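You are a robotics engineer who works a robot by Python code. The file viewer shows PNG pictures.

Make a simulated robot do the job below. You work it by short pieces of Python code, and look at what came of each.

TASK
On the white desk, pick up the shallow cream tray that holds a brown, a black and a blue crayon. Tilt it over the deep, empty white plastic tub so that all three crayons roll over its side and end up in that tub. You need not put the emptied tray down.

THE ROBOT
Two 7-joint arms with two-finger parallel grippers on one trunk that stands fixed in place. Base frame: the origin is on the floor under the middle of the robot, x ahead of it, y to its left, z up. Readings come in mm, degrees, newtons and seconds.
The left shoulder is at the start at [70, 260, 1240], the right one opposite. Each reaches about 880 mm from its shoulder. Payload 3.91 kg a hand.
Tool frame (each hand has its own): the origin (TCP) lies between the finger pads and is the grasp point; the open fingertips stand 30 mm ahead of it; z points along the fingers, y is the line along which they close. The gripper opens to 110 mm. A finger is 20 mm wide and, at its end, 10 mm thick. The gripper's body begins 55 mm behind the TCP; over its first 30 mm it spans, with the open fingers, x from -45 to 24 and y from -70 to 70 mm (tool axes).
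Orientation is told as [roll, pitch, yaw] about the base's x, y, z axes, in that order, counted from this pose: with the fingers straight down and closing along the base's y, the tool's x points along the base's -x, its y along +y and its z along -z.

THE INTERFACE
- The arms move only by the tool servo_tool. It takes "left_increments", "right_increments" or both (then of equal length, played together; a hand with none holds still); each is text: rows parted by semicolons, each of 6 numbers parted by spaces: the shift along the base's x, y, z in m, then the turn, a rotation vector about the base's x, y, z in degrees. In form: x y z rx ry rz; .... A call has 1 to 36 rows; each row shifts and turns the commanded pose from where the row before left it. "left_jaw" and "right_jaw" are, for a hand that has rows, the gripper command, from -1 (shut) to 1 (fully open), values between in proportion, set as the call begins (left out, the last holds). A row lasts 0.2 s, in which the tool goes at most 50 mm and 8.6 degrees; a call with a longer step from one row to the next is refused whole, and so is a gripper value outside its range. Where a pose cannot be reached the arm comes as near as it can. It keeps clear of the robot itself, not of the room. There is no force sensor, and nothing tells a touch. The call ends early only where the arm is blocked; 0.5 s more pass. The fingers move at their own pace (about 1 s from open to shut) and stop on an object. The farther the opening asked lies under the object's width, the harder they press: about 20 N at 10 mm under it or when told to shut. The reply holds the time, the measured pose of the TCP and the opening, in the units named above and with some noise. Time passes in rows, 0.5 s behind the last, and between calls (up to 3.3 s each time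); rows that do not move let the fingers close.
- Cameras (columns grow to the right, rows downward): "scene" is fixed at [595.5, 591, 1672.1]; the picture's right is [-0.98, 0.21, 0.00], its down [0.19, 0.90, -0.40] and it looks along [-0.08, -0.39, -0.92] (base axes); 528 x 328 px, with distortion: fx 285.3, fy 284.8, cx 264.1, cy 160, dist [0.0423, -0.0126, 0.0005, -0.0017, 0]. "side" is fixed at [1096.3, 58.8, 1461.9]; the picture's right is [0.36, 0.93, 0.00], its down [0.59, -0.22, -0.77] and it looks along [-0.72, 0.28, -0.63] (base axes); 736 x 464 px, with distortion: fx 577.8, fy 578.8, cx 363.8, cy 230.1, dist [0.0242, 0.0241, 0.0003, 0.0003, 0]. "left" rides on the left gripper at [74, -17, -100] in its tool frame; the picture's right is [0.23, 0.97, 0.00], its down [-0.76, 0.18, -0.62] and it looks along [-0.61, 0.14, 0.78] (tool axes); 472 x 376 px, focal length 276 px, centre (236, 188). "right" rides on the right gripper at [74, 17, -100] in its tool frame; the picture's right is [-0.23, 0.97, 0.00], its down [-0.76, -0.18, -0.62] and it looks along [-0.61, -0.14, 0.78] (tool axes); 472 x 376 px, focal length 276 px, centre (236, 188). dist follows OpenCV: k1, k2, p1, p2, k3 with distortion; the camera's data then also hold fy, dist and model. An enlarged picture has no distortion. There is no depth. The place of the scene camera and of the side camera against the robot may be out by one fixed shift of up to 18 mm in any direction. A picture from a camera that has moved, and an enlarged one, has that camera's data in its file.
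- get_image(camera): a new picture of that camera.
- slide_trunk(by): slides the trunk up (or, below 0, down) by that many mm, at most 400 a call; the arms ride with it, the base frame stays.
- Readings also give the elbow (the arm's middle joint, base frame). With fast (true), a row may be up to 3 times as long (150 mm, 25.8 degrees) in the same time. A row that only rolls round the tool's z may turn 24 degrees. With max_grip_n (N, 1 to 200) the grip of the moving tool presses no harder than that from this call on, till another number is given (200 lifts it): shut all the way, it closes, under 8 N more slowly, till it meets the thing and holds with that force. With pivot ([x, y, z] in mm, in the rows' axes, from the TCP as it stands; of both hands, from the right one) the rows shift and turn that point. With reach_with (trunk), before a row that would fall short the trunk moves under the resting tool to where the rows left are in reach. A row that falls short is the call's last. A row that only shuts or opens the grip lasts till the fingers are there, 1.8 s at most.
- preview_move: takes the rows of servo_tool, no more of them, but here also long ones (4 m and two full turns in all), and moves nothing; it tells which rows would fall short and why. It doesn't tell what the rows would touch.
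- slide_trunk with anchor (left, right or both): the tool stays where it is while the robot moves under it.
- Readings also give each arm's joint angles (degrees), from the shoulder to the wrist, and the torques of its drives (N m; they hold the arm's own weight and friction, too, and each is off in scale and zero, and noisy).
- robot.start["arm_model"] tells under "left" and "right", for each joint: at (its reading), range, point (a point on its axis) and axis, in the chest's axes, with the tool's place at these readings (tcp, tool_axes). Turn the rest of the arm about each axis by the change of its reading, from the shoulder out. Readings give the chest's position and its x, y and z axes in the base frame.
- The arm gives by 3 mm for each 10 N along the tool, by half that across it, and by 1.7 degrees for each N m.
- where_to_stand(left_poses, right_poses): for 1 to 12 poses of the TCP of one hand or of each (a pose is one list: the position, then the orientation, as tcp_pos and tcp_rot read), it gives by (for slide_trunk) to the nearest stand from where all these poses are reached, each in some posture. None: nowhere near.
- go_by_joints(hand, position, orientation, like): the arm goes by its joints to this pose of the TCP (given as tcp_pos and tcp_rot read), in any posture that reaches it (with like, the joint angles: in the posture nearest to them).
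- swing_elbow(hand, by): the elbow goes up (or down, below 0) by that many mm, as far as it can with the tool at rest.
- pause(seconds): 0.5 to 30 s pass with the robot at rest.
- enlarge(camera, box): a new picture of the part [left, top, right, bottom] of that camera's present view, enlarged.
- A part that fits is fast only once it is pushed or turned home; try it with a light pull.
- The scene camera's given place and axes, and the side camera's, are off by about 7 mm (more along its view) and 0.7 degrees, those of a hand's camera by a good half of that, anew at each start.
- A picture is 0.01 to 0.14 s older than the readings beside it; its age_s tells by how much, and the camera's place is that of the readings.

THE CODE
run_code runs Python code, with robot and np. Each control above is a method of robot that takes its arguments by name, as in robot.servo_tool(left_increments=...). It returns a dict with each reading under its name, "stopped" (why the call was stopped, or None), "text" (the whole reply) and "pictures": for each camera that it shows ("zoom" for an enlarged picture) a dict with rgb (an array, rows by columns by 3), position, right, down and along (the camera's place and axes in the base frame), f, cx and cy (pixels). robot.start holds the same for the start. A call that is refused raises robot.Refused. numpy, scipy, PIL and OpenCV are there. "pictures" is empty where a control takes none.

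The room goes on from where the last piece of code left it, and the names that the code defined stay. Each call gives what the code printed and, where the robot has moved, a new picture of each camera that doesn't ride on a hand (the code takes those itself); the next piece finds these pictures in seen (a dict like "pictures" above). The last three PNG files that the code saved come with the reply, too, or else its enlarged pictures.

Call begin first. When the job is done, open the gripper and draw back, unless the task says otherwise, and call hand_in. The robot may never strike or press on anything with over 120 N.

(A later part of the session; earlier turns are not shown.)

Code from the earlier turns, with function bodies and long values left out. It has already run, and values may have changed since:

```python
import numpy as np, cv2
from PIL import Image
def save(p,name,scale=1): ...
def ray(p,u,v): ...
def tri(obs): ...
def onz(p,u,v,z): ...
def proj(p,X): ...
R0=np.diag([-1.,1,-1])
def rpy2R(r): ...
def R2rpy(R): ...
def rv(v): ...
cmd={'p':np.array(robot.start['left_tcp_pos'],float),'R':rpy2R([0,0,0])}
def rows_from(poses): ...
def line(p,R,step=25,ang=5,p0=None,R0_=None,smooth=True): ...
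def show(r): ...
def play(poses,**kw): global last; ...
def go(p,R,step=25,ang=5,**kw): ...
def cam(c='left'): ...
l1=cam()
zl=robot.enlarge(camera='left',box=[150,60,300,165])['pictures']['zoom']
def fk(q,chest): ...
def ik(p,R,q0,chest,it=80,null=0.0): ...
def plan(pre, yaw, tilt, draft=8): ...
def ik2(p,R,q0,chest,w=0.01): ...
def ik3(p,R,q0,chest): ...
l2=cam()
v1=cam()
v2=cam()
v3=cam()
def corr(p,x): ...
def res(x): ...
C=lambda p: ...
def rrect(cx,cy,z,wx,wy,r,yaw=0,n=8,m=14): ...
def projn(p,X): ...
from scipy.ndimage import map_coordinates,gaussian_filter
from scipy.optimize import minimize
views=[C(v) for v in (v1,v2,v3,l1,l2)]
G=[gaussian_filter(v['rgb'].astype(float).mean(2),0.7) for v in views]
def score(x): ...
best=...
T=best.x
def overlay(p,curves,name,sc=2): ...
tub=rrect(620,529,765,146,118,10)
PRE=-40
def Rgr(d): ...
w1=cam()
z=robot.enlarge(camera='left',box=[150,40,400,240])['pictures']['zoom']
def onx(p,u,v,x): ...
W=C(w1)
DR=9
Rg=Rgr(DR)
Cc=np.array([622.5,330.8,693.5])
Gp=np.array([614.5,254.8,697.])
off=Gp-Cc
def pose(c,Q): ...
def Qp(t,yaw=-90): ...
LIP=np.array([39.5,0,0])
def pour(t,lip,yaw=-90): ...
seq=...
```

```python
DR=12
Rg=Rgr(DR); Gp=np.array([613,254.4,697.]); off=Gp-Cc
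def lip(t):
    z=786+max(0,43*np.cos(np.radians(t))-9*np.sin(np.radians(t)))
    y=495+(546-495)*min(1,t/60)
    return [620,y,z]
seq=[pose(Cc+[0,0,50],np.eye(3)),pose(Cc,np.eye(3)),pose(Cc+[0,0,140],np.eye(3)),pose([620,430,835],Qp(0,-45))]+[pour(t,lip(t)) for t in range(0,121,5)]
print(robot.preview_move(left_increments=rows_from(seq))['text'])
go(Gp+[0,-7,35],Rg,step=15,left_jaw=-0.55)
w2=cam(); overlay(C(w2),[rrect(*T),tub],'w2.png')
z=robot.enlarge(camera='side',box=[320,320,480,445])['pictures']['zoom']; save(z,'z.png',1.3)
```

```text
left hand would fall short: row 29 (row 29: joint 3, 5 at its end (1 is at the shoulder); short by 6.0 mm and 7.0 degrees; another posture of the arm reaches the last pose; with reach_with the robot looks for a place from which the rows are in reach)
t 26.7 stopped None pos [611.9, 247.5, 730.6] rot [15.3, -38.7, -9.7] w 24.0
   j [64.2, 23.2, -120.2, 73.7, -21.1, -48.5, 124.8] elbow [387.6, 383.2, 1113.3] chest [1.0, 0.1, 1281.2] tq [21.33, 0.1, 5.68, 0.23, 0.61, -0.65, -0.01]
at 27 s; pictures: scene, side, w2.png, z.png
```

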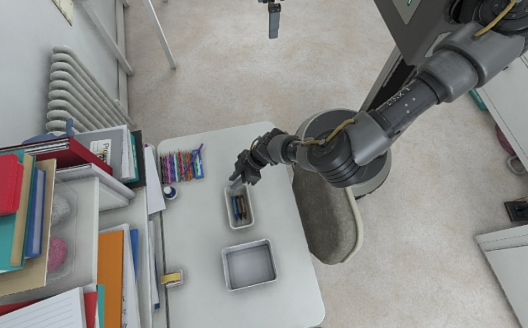

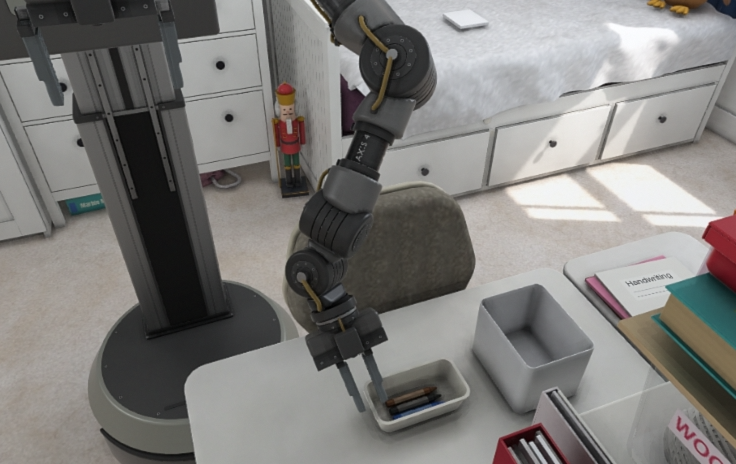

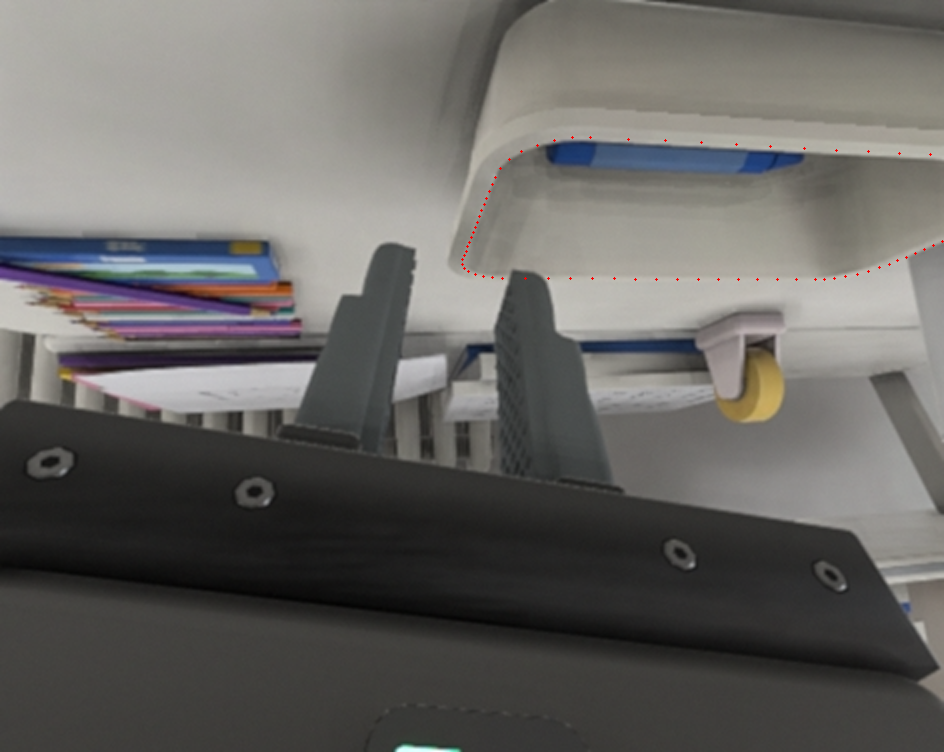

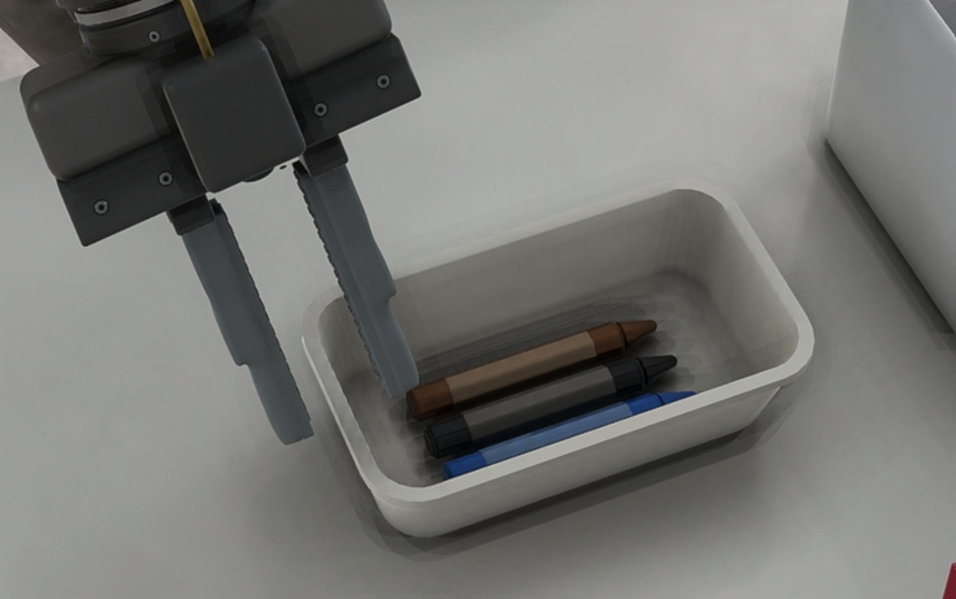

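```python
go(Gp,Rg,step=8)
w3=cam(); overlay(C(w3),[rrect(*T),tub],'w3.png')
z=robot.enlarge(camera='side',box=[320,320,480,445])['pictures']['zoom']; save(z,'z.png',1.3)
```

```text
t 28.4 stopped None pos [613.3, 254.4, 696.9] rot [15.3, -38.8, -9.7] w 24.0
   j [60.4, 21.0, -121.9, 65.9, -15.4, -44.8, 121.9] elbow [377.2, 371.2, 1085.9] chest [0.9, 0.2, 1281.2] tq [21.18, -0.06, 4.46, -0.2, 0.83, -0.72, 0.02]
at 28 s; pictures: scene, side, w3.png, z.png
```

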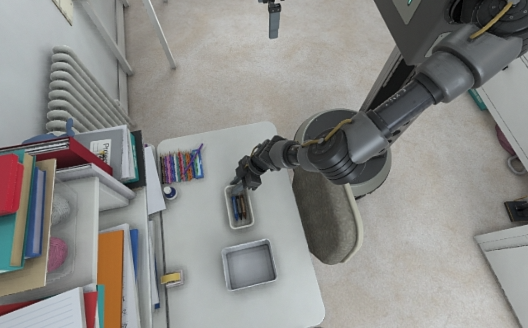

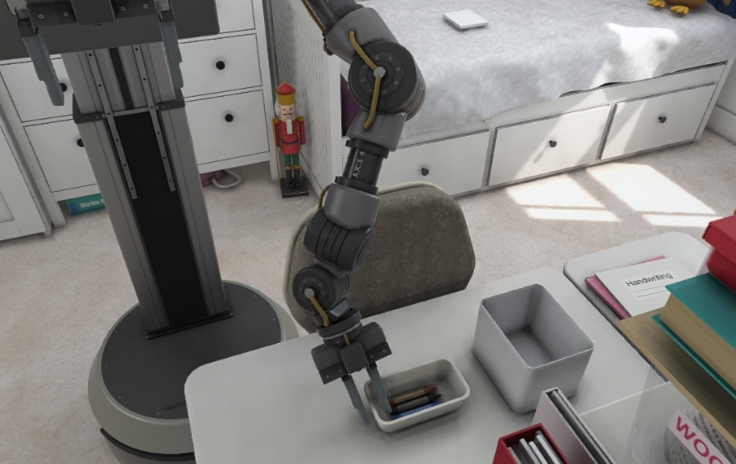

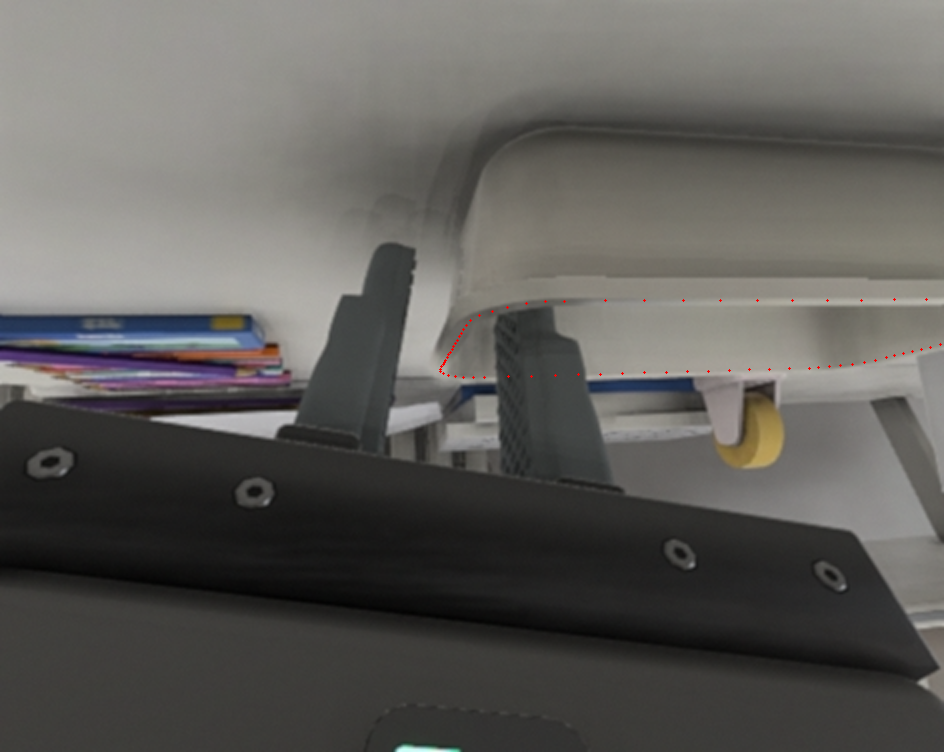

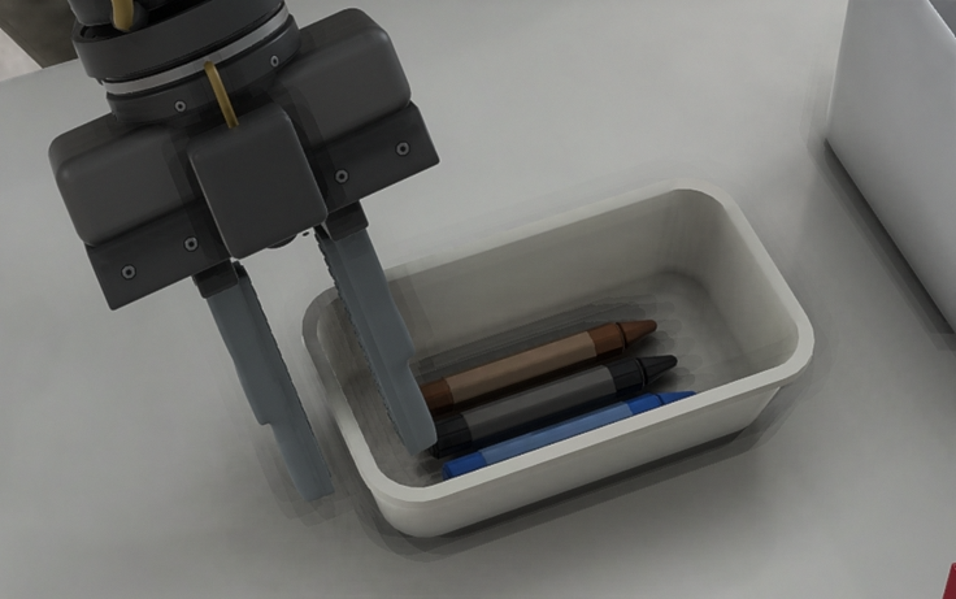

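```python
def hold(n=1,**kw): return play([(cmd['p'],cmd['R'])]*n,**kw)
hold(2,left_jaw=-0.8)
hold(4,left_jaw=-1)
w4=cam(); overlay(C(w4),[rrect(*T),tub],'w4.png')
go(Gp+[0,0,20],Rg,step=5)
w5=cam(); overlay(C(w5),[rrect(*T)+[0,0,20],tub],'w5.png')
z=robot.enlarge(camera='side',box=[320,320,480,445])['pictures']['zoom']; save(z,'z.png',1.3)
```

```text
t 29.2 stopped None pos [613.5, 254.4, 696.7] rot [15.2, -38.8, -9.7] w 11.3
   j [60.4, 21.0, -121.9, 65.8, -15.4, -44.7, 121.9] elbow [377.2, 371.2, 1085.9] chest [0.9, 0.1, 1281.2] tq [21.48, 0.4, 4.53, 0.14, 0.77, -0.7, -0.04]
t 30.4 stopped None pos [613.6, 254.4, 696.5] rot [15.2, -38.8, -9.7] w 2.5
   j [60.4, 21.0, -121.9, 65.7, -15.3, -44.7, 121.9] elbow [377.2, 371.2, 1085.9] chest [0.9, 0.2, 1281.2] tq [21.35, 0.64, 4.64, -0.16, 0.68, -0.65, -0.05]
t 32.0 stopped None pos [613.4, 255.0, 718.1] rot [15.1, -38.8, -9.7] w 2.5
   j [62.9, 22.7, -121.4, 70.6, -18.2, -46.6, 123.4] elbow [383.6, 382.4, 1103.1] chest [1.0, 0.2, 1281.2] tq [21.31, 0.64, 4.86, 0.18, 0.85, -0.86, -0.09]
at 32 s; pictures: scene, side, w4.png, w5.png, z.png
```

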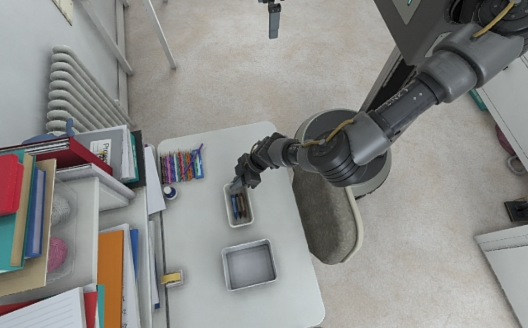

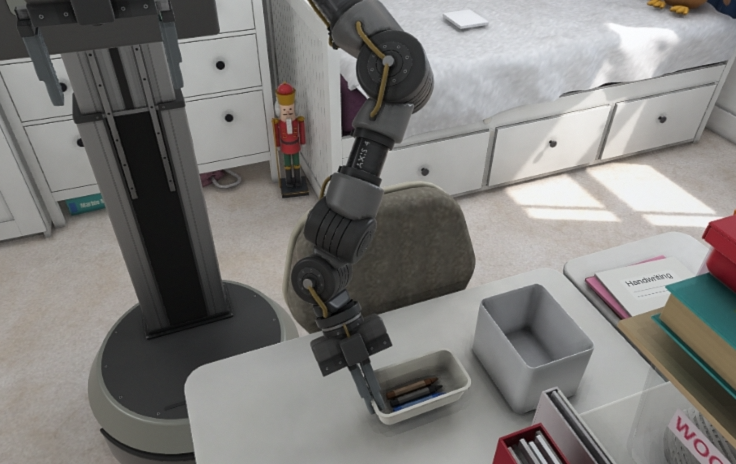

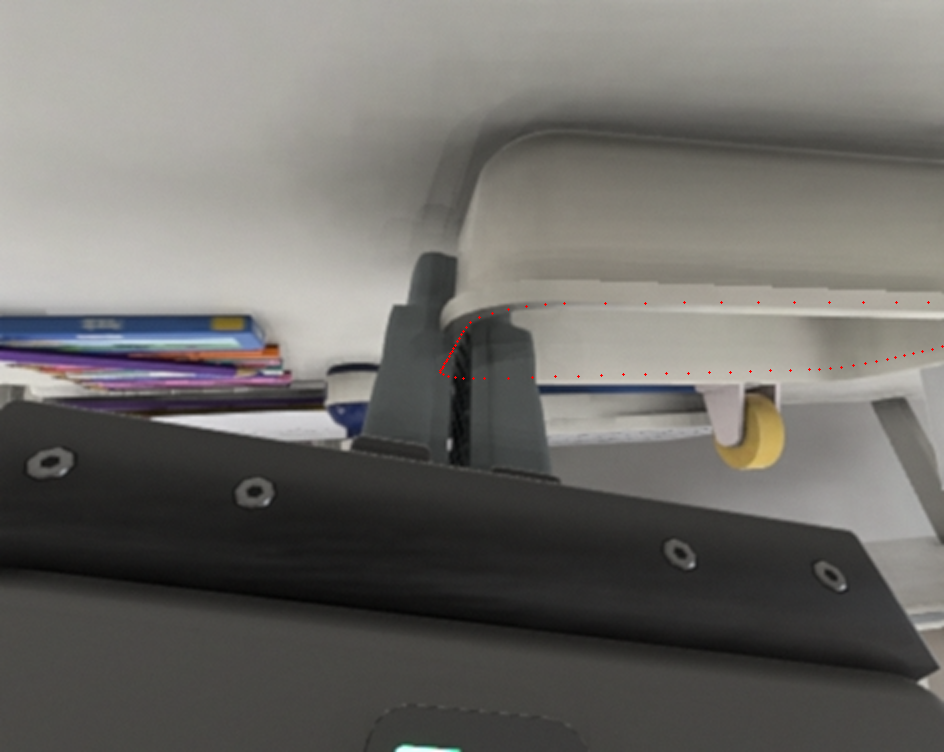

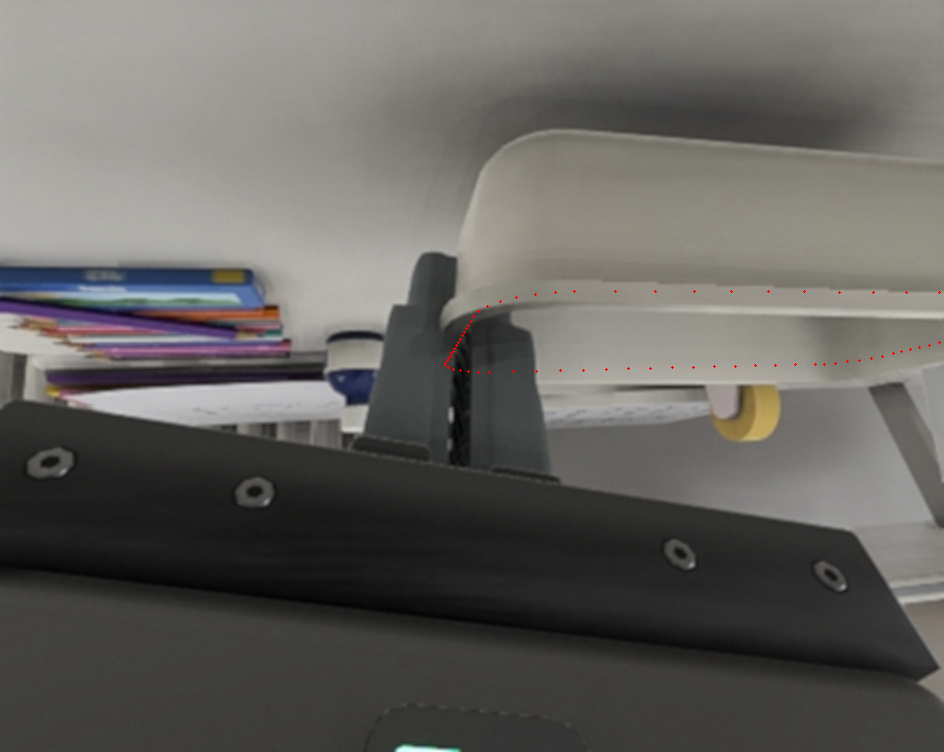

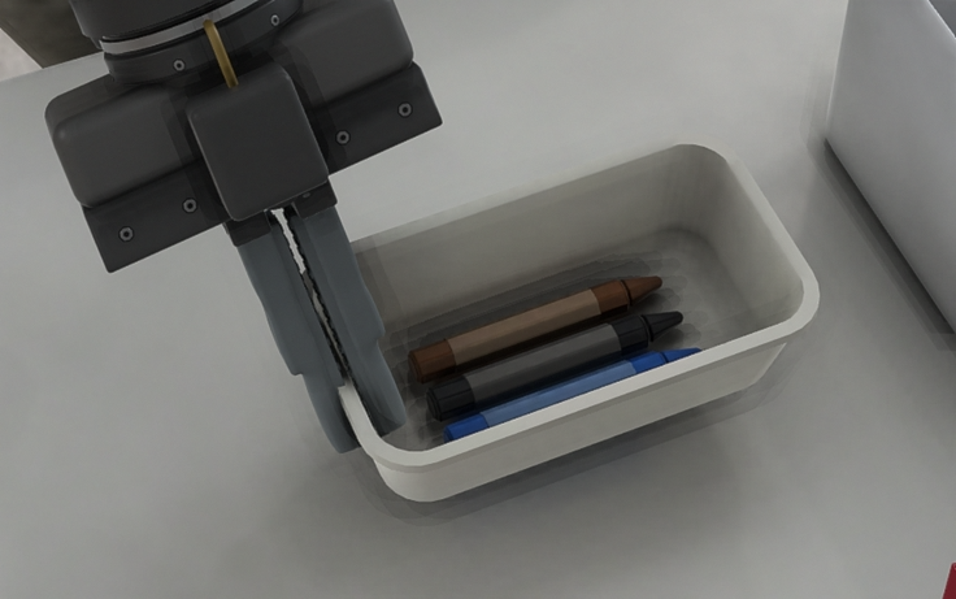

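```python
def sm(n): 
    t=np.arange(1,n+1)/n; return 3*t*t-2*t**3
go(*pose(Cc+[0,0,150],np.eye(3)),step=18)
c0=Cc+[0,0,150]; c1=np.array([620,534,840.])
P=[pose(c0+(c1-c0)*t,Qp(0,-90*t)) for t in sm(28)]
pv=robot.preview_move(left_increments=rows_from(P))['text'];print(pv)
if 'every row' in pv: play(P)
w6=cam(); overlay(C(w6),[tub],'w6.png')
z=robot.enlarge(camera='side',box=[420,200,640,420])['pictures']['zoom']; save(z,'z.png',1.3)
z=robot.enlarge(camera='scene',box=[190,215,320,320])['pictures']['zoom']; save(z,'z2.png',1.8)
```

```text
t 34.5 stopped None pos [613.1, 255.1, 847.3] rot [15.5, -38.8, -10.0] w 2.5
   j [73.6, 31.3, -109.7, 92.8, -44.3, -54.2, 134.8] elbow [394.6, 431.0, 1172.8] chest [-0.0, -0.1, 1278.3] tq [22.57, 0.2, 6.48, 1.39, 0.39, -0.85, 0.03]
every row is in reach
t 40.5 stopped None pos [544.0, 543.8, 842.8] rot [15.7, -39.2, -99.9] w 2.5
   j [71.5, 51.6, -130.5, 39.6, -5.6, 65.6, 29.3] elbow [304.1, 543.9, 1180.9] chest [-0.6, 0.1, 1278.7] tq [18.92, 3.73, 3.67, -5.58, 0.9, 0.22, -0.1]
at 41 s; pictures: scene, side, w6.png, z.png, z2.png
```

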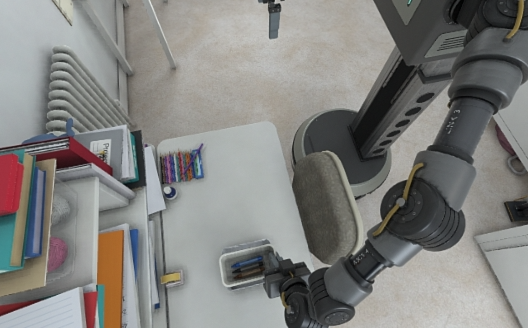

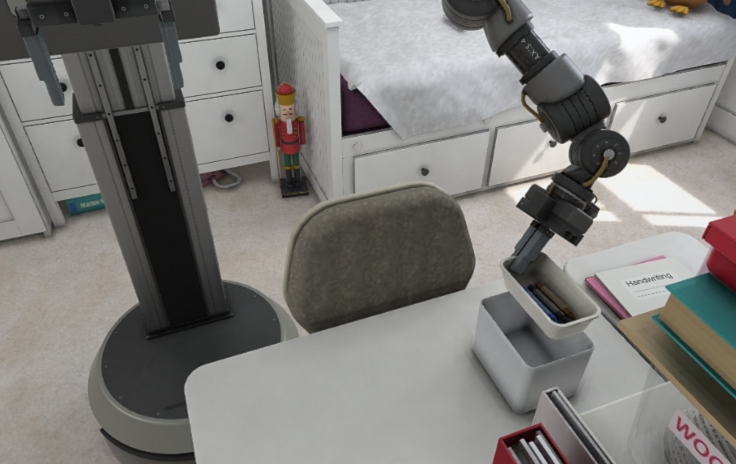

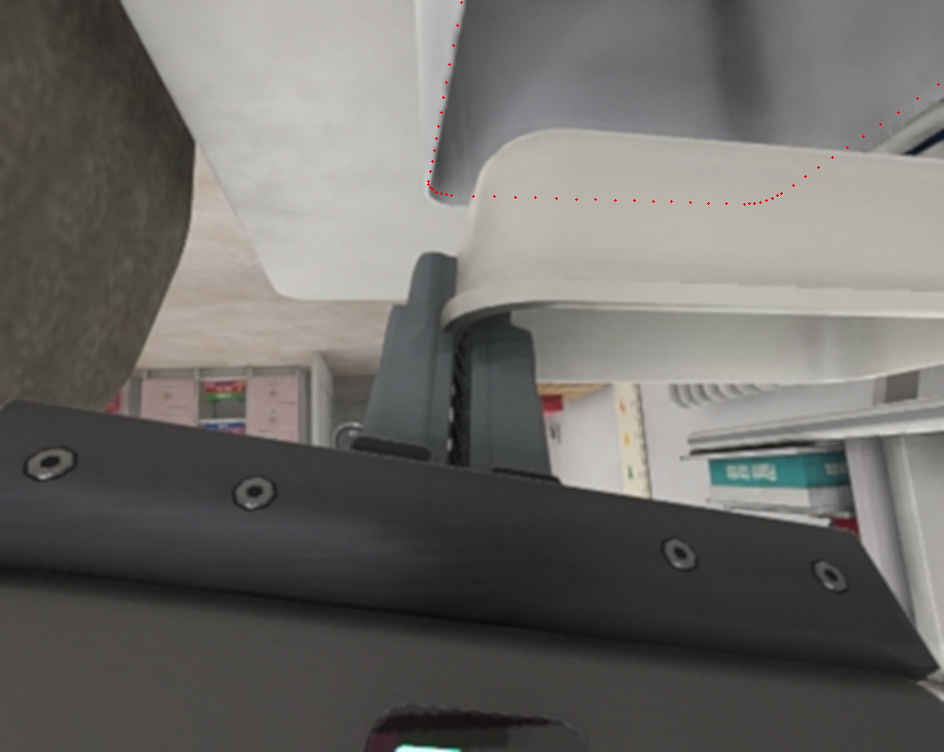

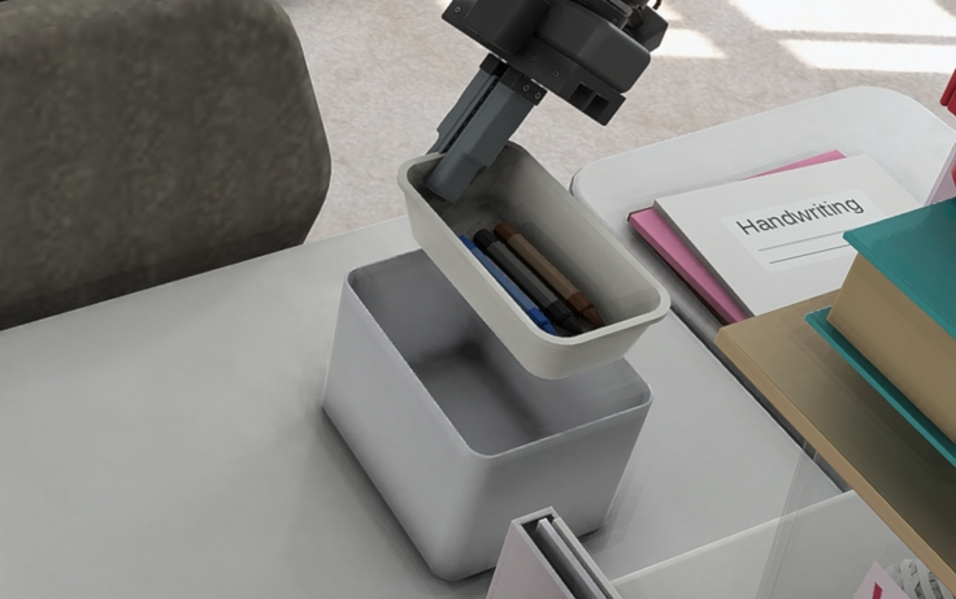

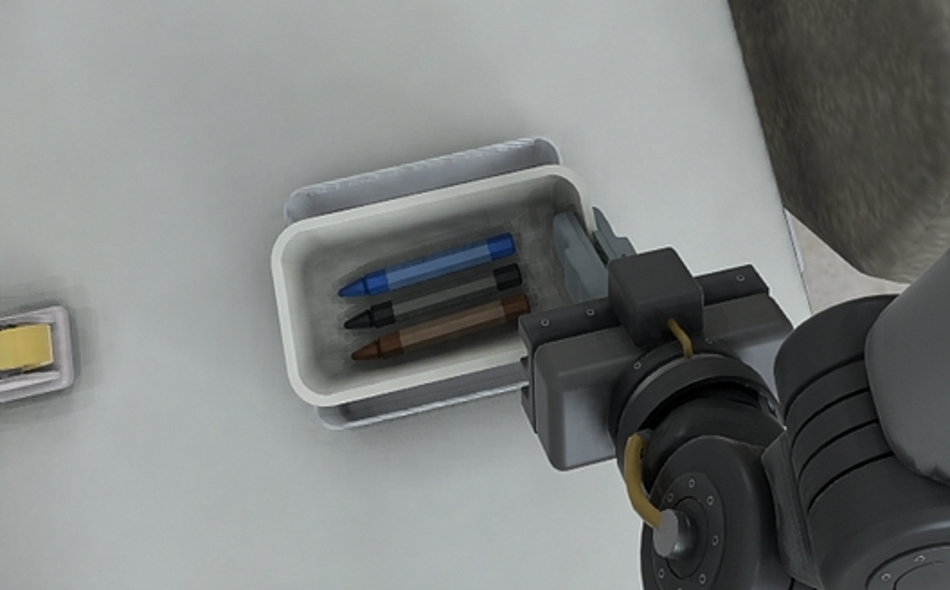

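```python
def lip(t):
    z=789+max(0,43*np.cos(np.radians(t))-9*np.sin(np.radians(t)))
    y=495+(547-495)*min(1,t/60)
    return [620,y,z]
pv=robot.preview_move(left_increments=rows_from([pour(t,lip(t)) for t in range(0,116,4)]))['text'];print(pv)
go(*pour(0,lip(0)),step=6)
play([pour(t,lip(t)) for t in 62*sm(26)])
def looks():
    w=cam(); overlay(C(w),[tub],'w.png')
    z=robot.enlarge(camera='side',box=[420,200,640,420])['pictures']['zoom']; save(z,'z.png',1.3)
    z=robot.enlarge(camera='scene',box=[190,215,320,320])['pictures']['zoom']; save(z,'z2.png',1.8)
looks()
```

```text
every row is in reach
t 41.5 stopped None pos [543.3, 544.4, 835.1] rot [15.8, -39.2, -99.9] w 2.5
   j [69.4, 50.6, -129.3, 36.9, -5.0, 66.6, 29.4] elbow [304.9, 536.1, 1170.5] chest [-0.7, 0.1, 1278.7] tq [19.64, 3.73, 3.03, -5.97, 0.73, 0.19, -0.01]
t 47.2 stopped None pos [543.0, 566.9, 846.1] rot [6.1, 22.6, -98.3] w 2.5
   j [83.2, 50.6, -122.2, 74.4, -53.9, -18.1, 17.5] elbow [327.4, 535.1, 1233.5] chest [0.9, 0.4, 1283.7] tq [19.82, 0.5, 4.99, -2.95, -0.11, -0.63, -0.02]
at 47 s; pictures: scene, side, w.png, z.png, z2.png
```

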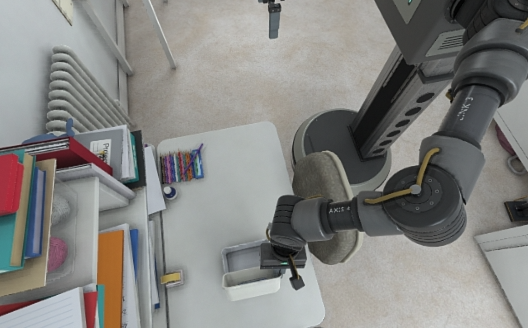

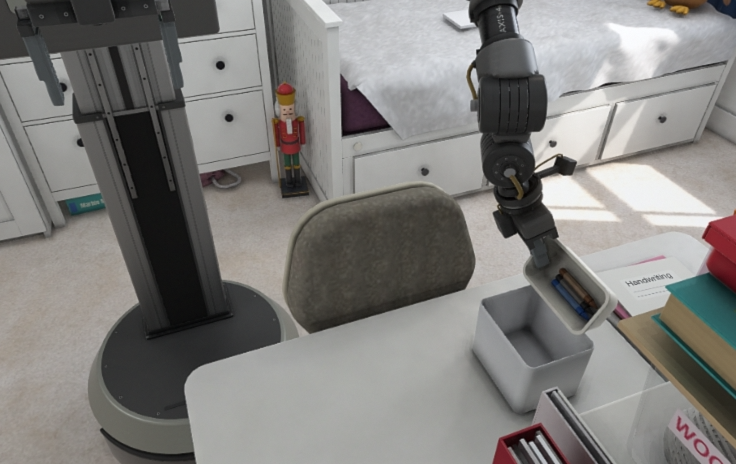

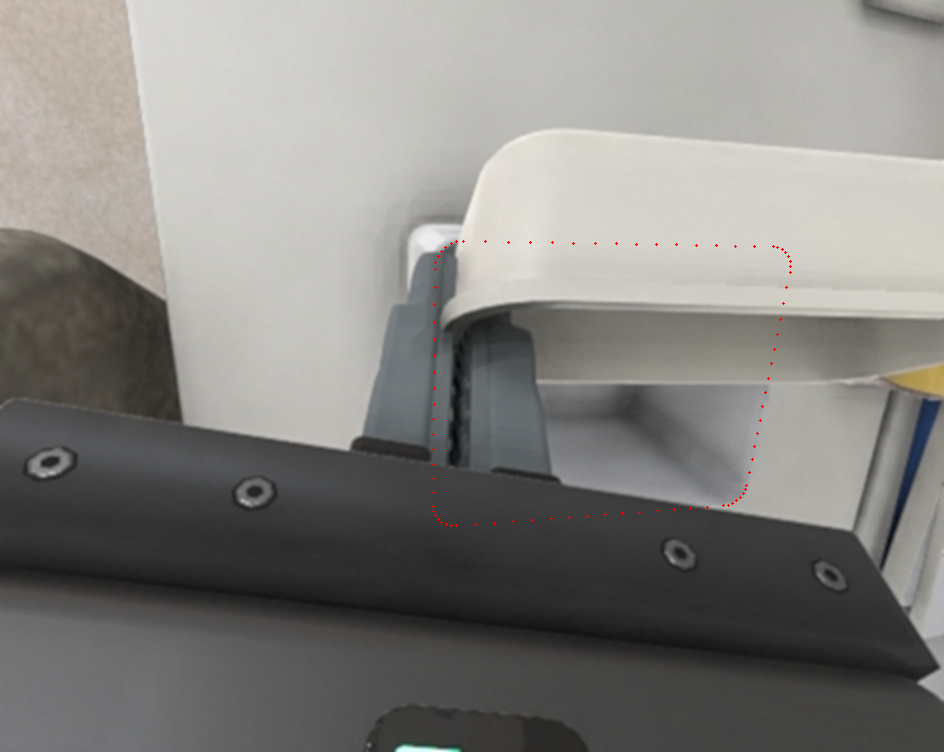

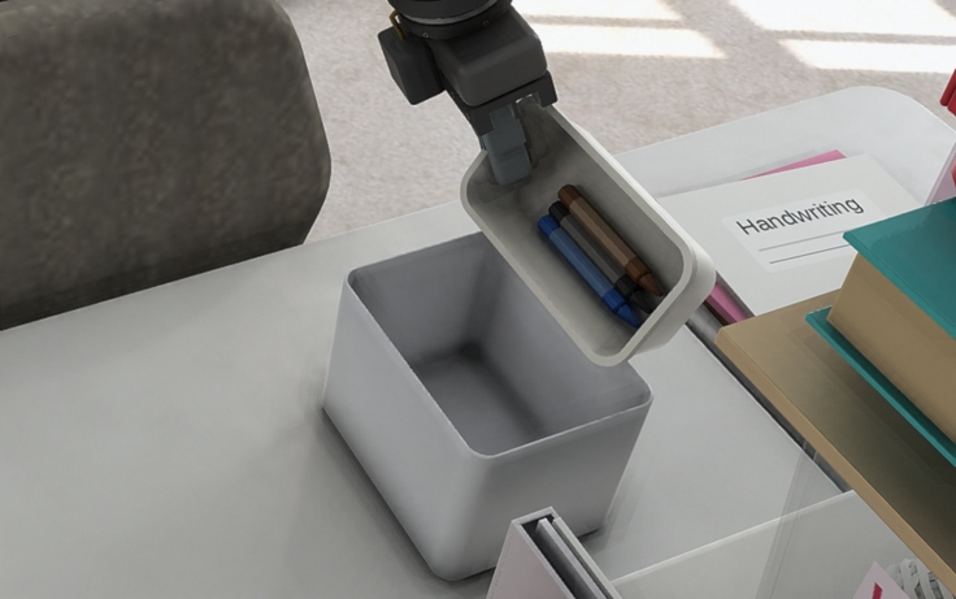

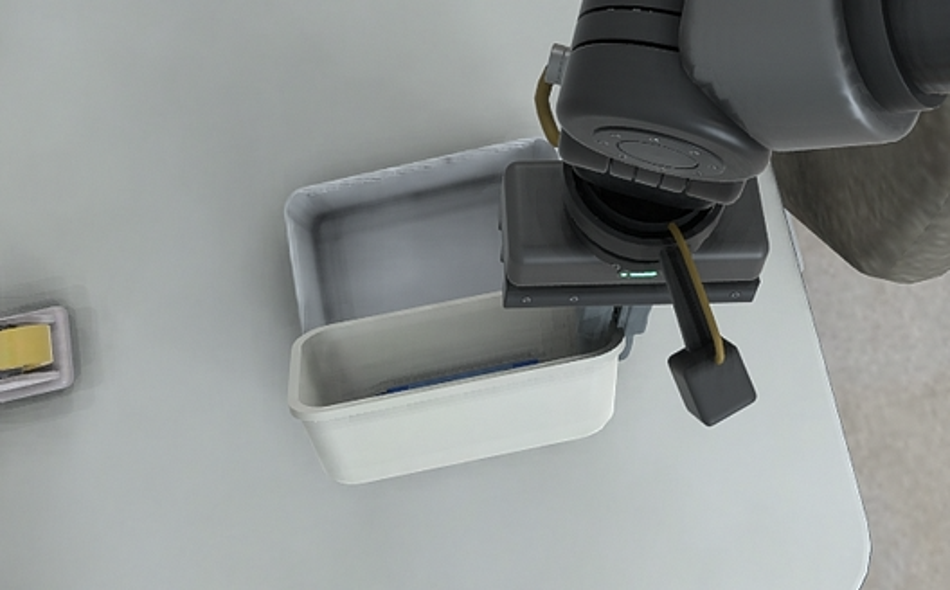

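```python
play([pour(t,lip(t)) for t in 62+36*sm(28)]+[pour(98,lip(98))]*4)
looks()
```

```text
t 53.7 stopped None pos [542.4, 537.3, 836.6] rot [-3.1, 57.8, -104.6] w 2.5
   j [73.7, 28.2, -127.6, 63.6, -79.7, -42.2, 42.9] elbow [392.7, 420.4, 1170.9] chest [0.9, 0.4, 1283.7] tq [23.11, 0.99, 2.75, -3.01, -1.71, -0.88, 0.02]
at 54 s; pictures: scene, side, w.png, z.png, z2.png
```

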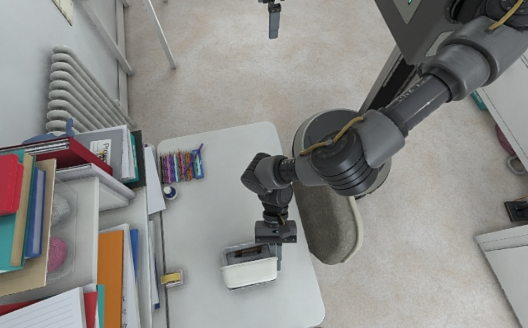

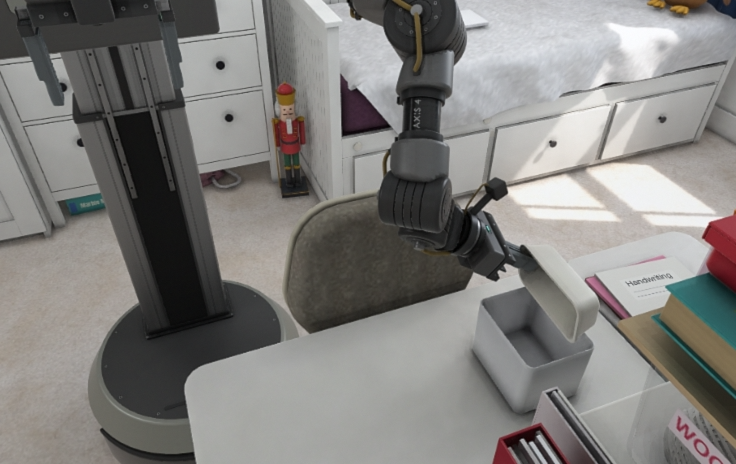

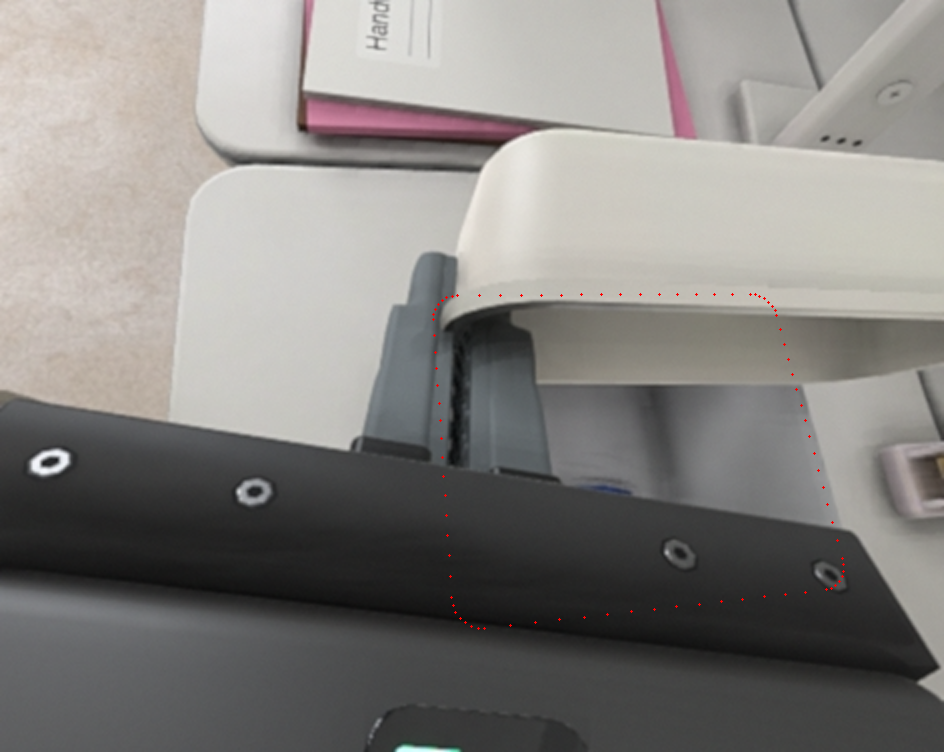

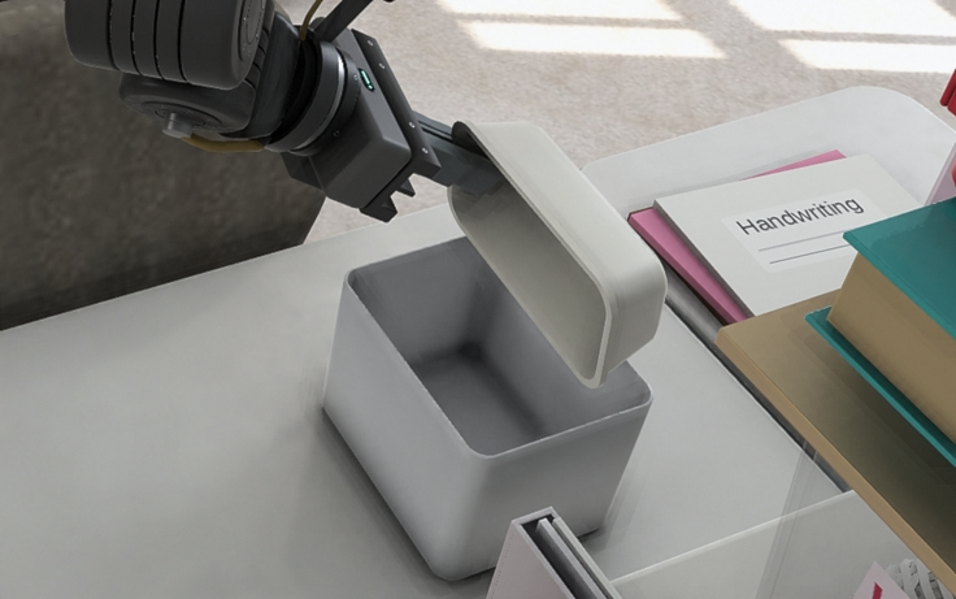

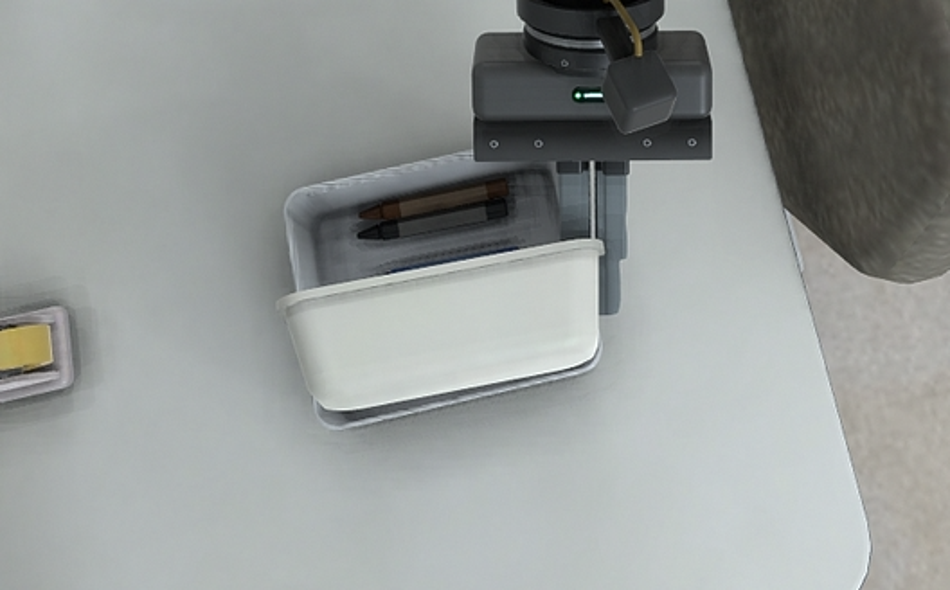

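```python
P=[pour(98*(1-s_),np.array(lip(98*(1-s_)))+[0,0,10*min(1,s_*6)]) for s_ in sm(30)]
pv=robot.preview_move(left_increments=rows_from(P))['text'];print(pv)
assert 'every row' in pv
play(P)
c1=cmd['p']-Qp(0)@off; print(c1)
P=[pose(c1+(c0-c1)*t,Qp(0,-90*(1-t))) for t in sm(26)]
pv=robot.preview_move(left_increments=rows_from(P))['text'];print(pv)
assert 'every row' in pv
play(P)
go(*pose(Cc+[0,0,15],np.eye(3)),step=18)
w=cam(); overlay(C(w),[rrect(*T)+[0,0,15],tub],'w.png')
z=robot.enlarge(camera='side',box=[320,280,600,450])['pictures']['zoom']; save(z,'z.png',1.3)
z=robot.enlarge(camera='scene',box=[180,175,320,305])['pictures']['zoom']; save(z,'z2.png',1.8)
```

```text
every row is in reach
t 60.2 stopped None pos [543.4, 545.2, 844.7] rot [15.3, -39.0, -99.7] w 2.5
   j [68.5, 47.5, -117.4, 28.9, -37.5, 68.2, 2.2] elbow [321.2, 521.6, 1166.0] chest [0.2, 1.1, 1278.6] tq [19.66, 3.4, 3.02, -5.47, 0.25, 0.44, -0.07]
[620.  534.5 842. ]
every row is in reach
t 65.8 stopped None pos [613.5, 254.7, 846.5] rot [15.2, -39.0, -9.6] w 2.5
   j [44.3, 34.6, -64.2, 93.3, -38.4, -66.8, 94.1] elbow [306.5, 453.0, 1055.6] chest [-0.1, 1.2, 1279.1] tq [19.27, 1.97, 6.76, 4.78, 0.98, -0.56, 0.04]
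t 68.6 stopped None pos [612.7, 254.5, 710.5] rot [15.2, -39.0, -9.6] w 2.5
   j [44.1, 27.9, -87.3, 70.1, -6.9, -51.2, 84.7] elbow [313.0, 412.0, 1031.9] chest [0.2, 0.2, 1279.8] tq [19.2, 1.72, 5.37, 3.95, 1.32, -0.37, -0.04]
at 69 s; pictures: scene, side, w.png, z.png, z2.png
```

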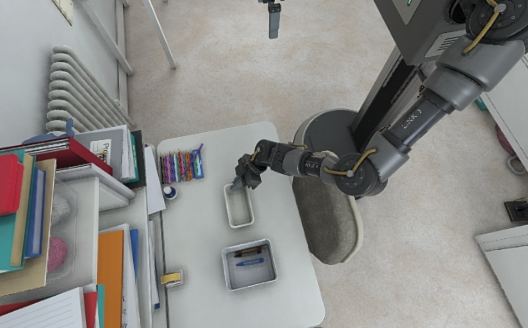

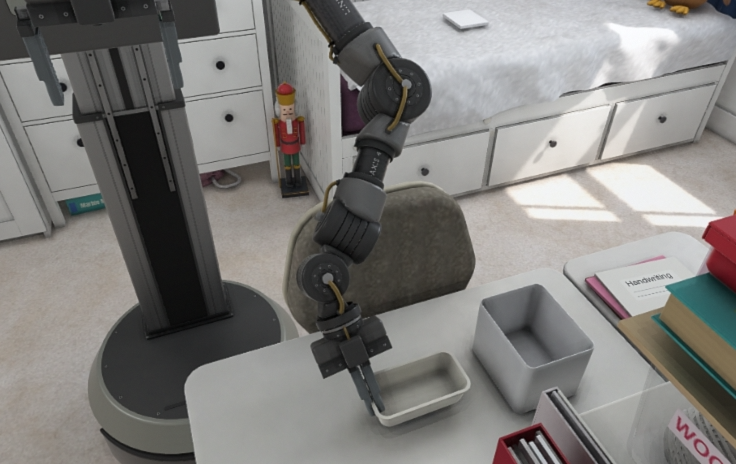

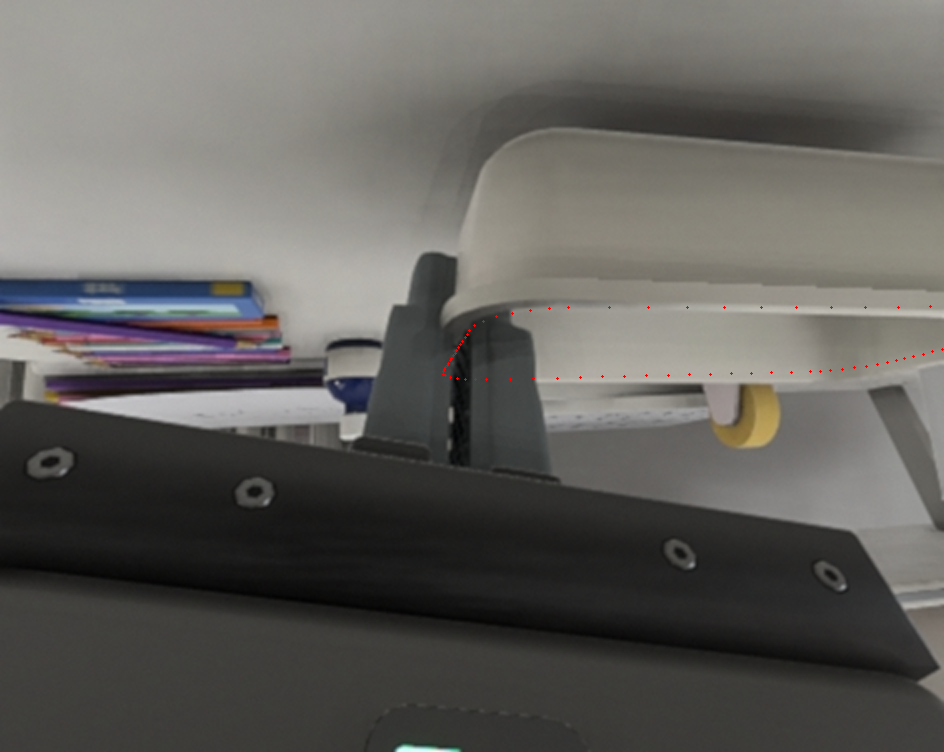

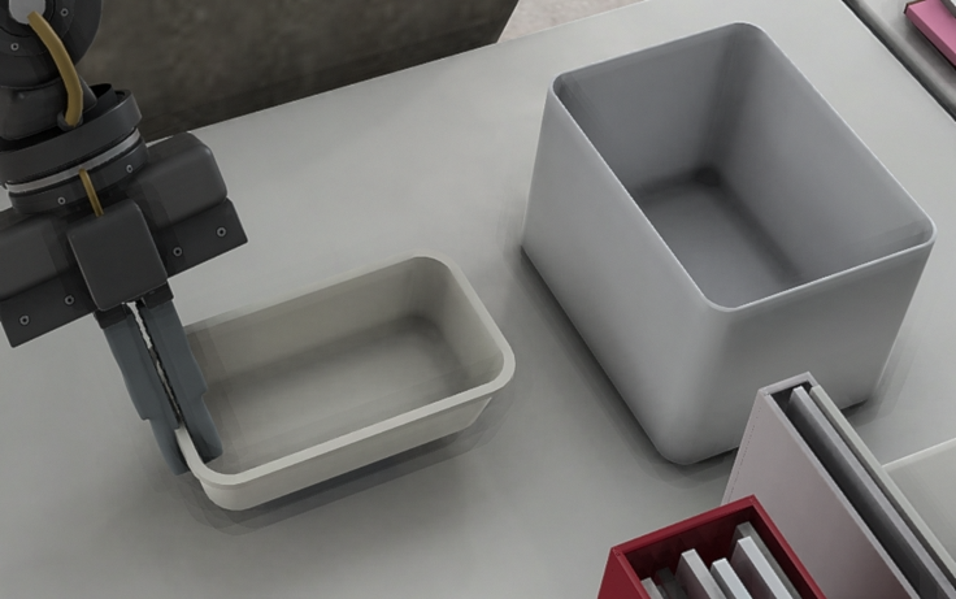

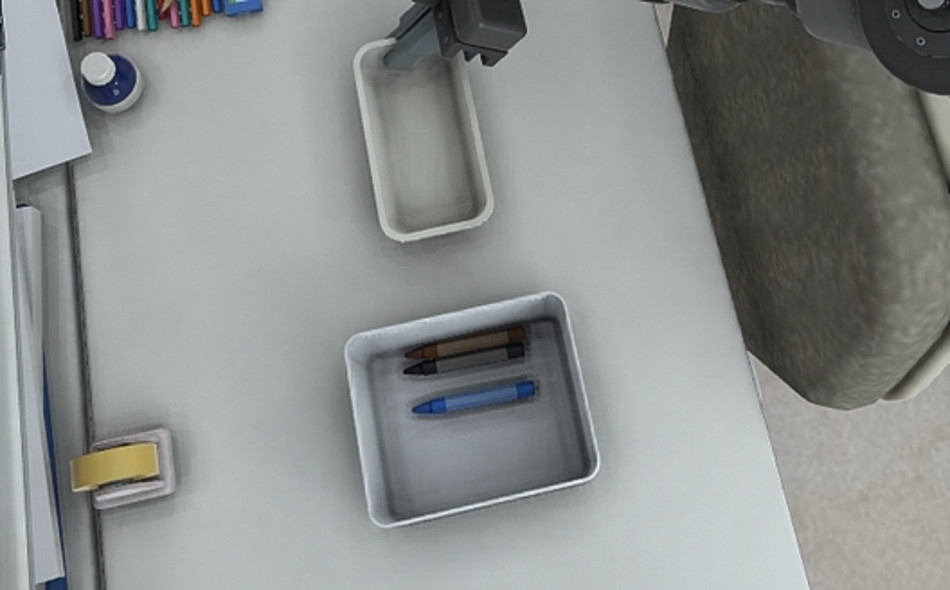

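```python
go(Gp+[0,0,0.3],rv([-1.5,0,0])@Rg,step=4)
hold(2,left_jaw=-0.8)
hold(2,left_jaw=-0.55)
go(Gp+[0,-10,50],cmd['R'],step=10)
go([540,270,900],rv([0,-25,0])@R0,step=25,left_jaw=1)
go([500,300,1000],rv([0,-20,0])@R0,step=25)
robot.pause(seconds=1.5)
z=robot.enlarge(camera='side',box=[340,260,620,460])['pictures']['zoom']; save(z,'z.png',1.3)
z=robot.enlarge(camera='scene',box=[180,165,320,305])['pictures']['zoom']; save(z,'z2.png',1.8)
```

```text
t 70.1 stopped None pos [612.2, 255.3, 697.0] rot [13.7, -39.0, -8.7] w 2.5
   j [43.3, 26.8, -87.4, 66.8, -5.6, -48.2, 84.5] elbow [309.8, 403.1, 1024.9] chest [0.3, 0.3, 1279.8] tq [19.13, 0.75, 5.03, 3.57, 1.41, -0.28, -0.05]
t 71.1 stopped None pos [612.2, 255.1, 696.8] rot [13.7, -39.0, -8.7] w 10.9
   j [43.2, 26.8, -87.4, 66.7, -5.6, -48.1, 84.5] elbow [309.8, 403.1, 1024.9] chest [0.2, 0.2, 1279.8] tq [19.16, 1.45, 5.03, 3.71, 1.24, -0.36, -0.03]
t 71.9 stopped None pos [612.8, 256.4, 698.2] rot [13.7, -39.0, -8.7] w 25.1
   j [43.3, 26.9, -87.3, 66.9, -5.8, -48.2, 84.5] elbow [310.9, 403.6, 1024.9] chest [0.2, 0.2, 1279.8] tq [19.51, 1.44, 5.65, 3.4, 1.24, -0.32, 0.0]
t 73.8 stopped None pos [613.4, 246.4, 747.4] rot [13.7, -39.0, -8.6] w 25.1
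   j [45.0, 30.2, -82.8, 77.7, -13.1, -55.7, 86.6] elbow [316.6, 423.1, 1040.6] chest [0.1, 0.3, 1279.6] tq [19.28, 1.74, 6.0, 4.45, 1.06, -0.35, -0.01]
t 76.5 stopped None pos [539.7, 271.1, 902.1] rot [0.0, -24.7, -0.3] w 110.3
   j [55.7, 40.6, -64.0, 106.5, -83.5, -44.6, 142.5] elbow [333.8, 487.3, 1115.5] chest [-0.2, -0.4, 1277.9] tq [19.07, 1.93, 6.61, 2.87, 0.3, -0.38, -0.08]
t 79.0 stopped None pos [499.5, 301.2, 1001.9] rot [0.0, -19.9, 0.0] w 110.3
   j [85.1, 48.7, -89.2, 122.2, -83.2, -23.4, 162.0] elbow [341.5, 523.4, 1262.0] chest [0.4, 1.0, 1284.8] tq [18.88, 0.1, 7.58, 0.42, -0.05, -0.44, -0.07]
at 81 s; pictures: scene, side, z.png, z2.png
```

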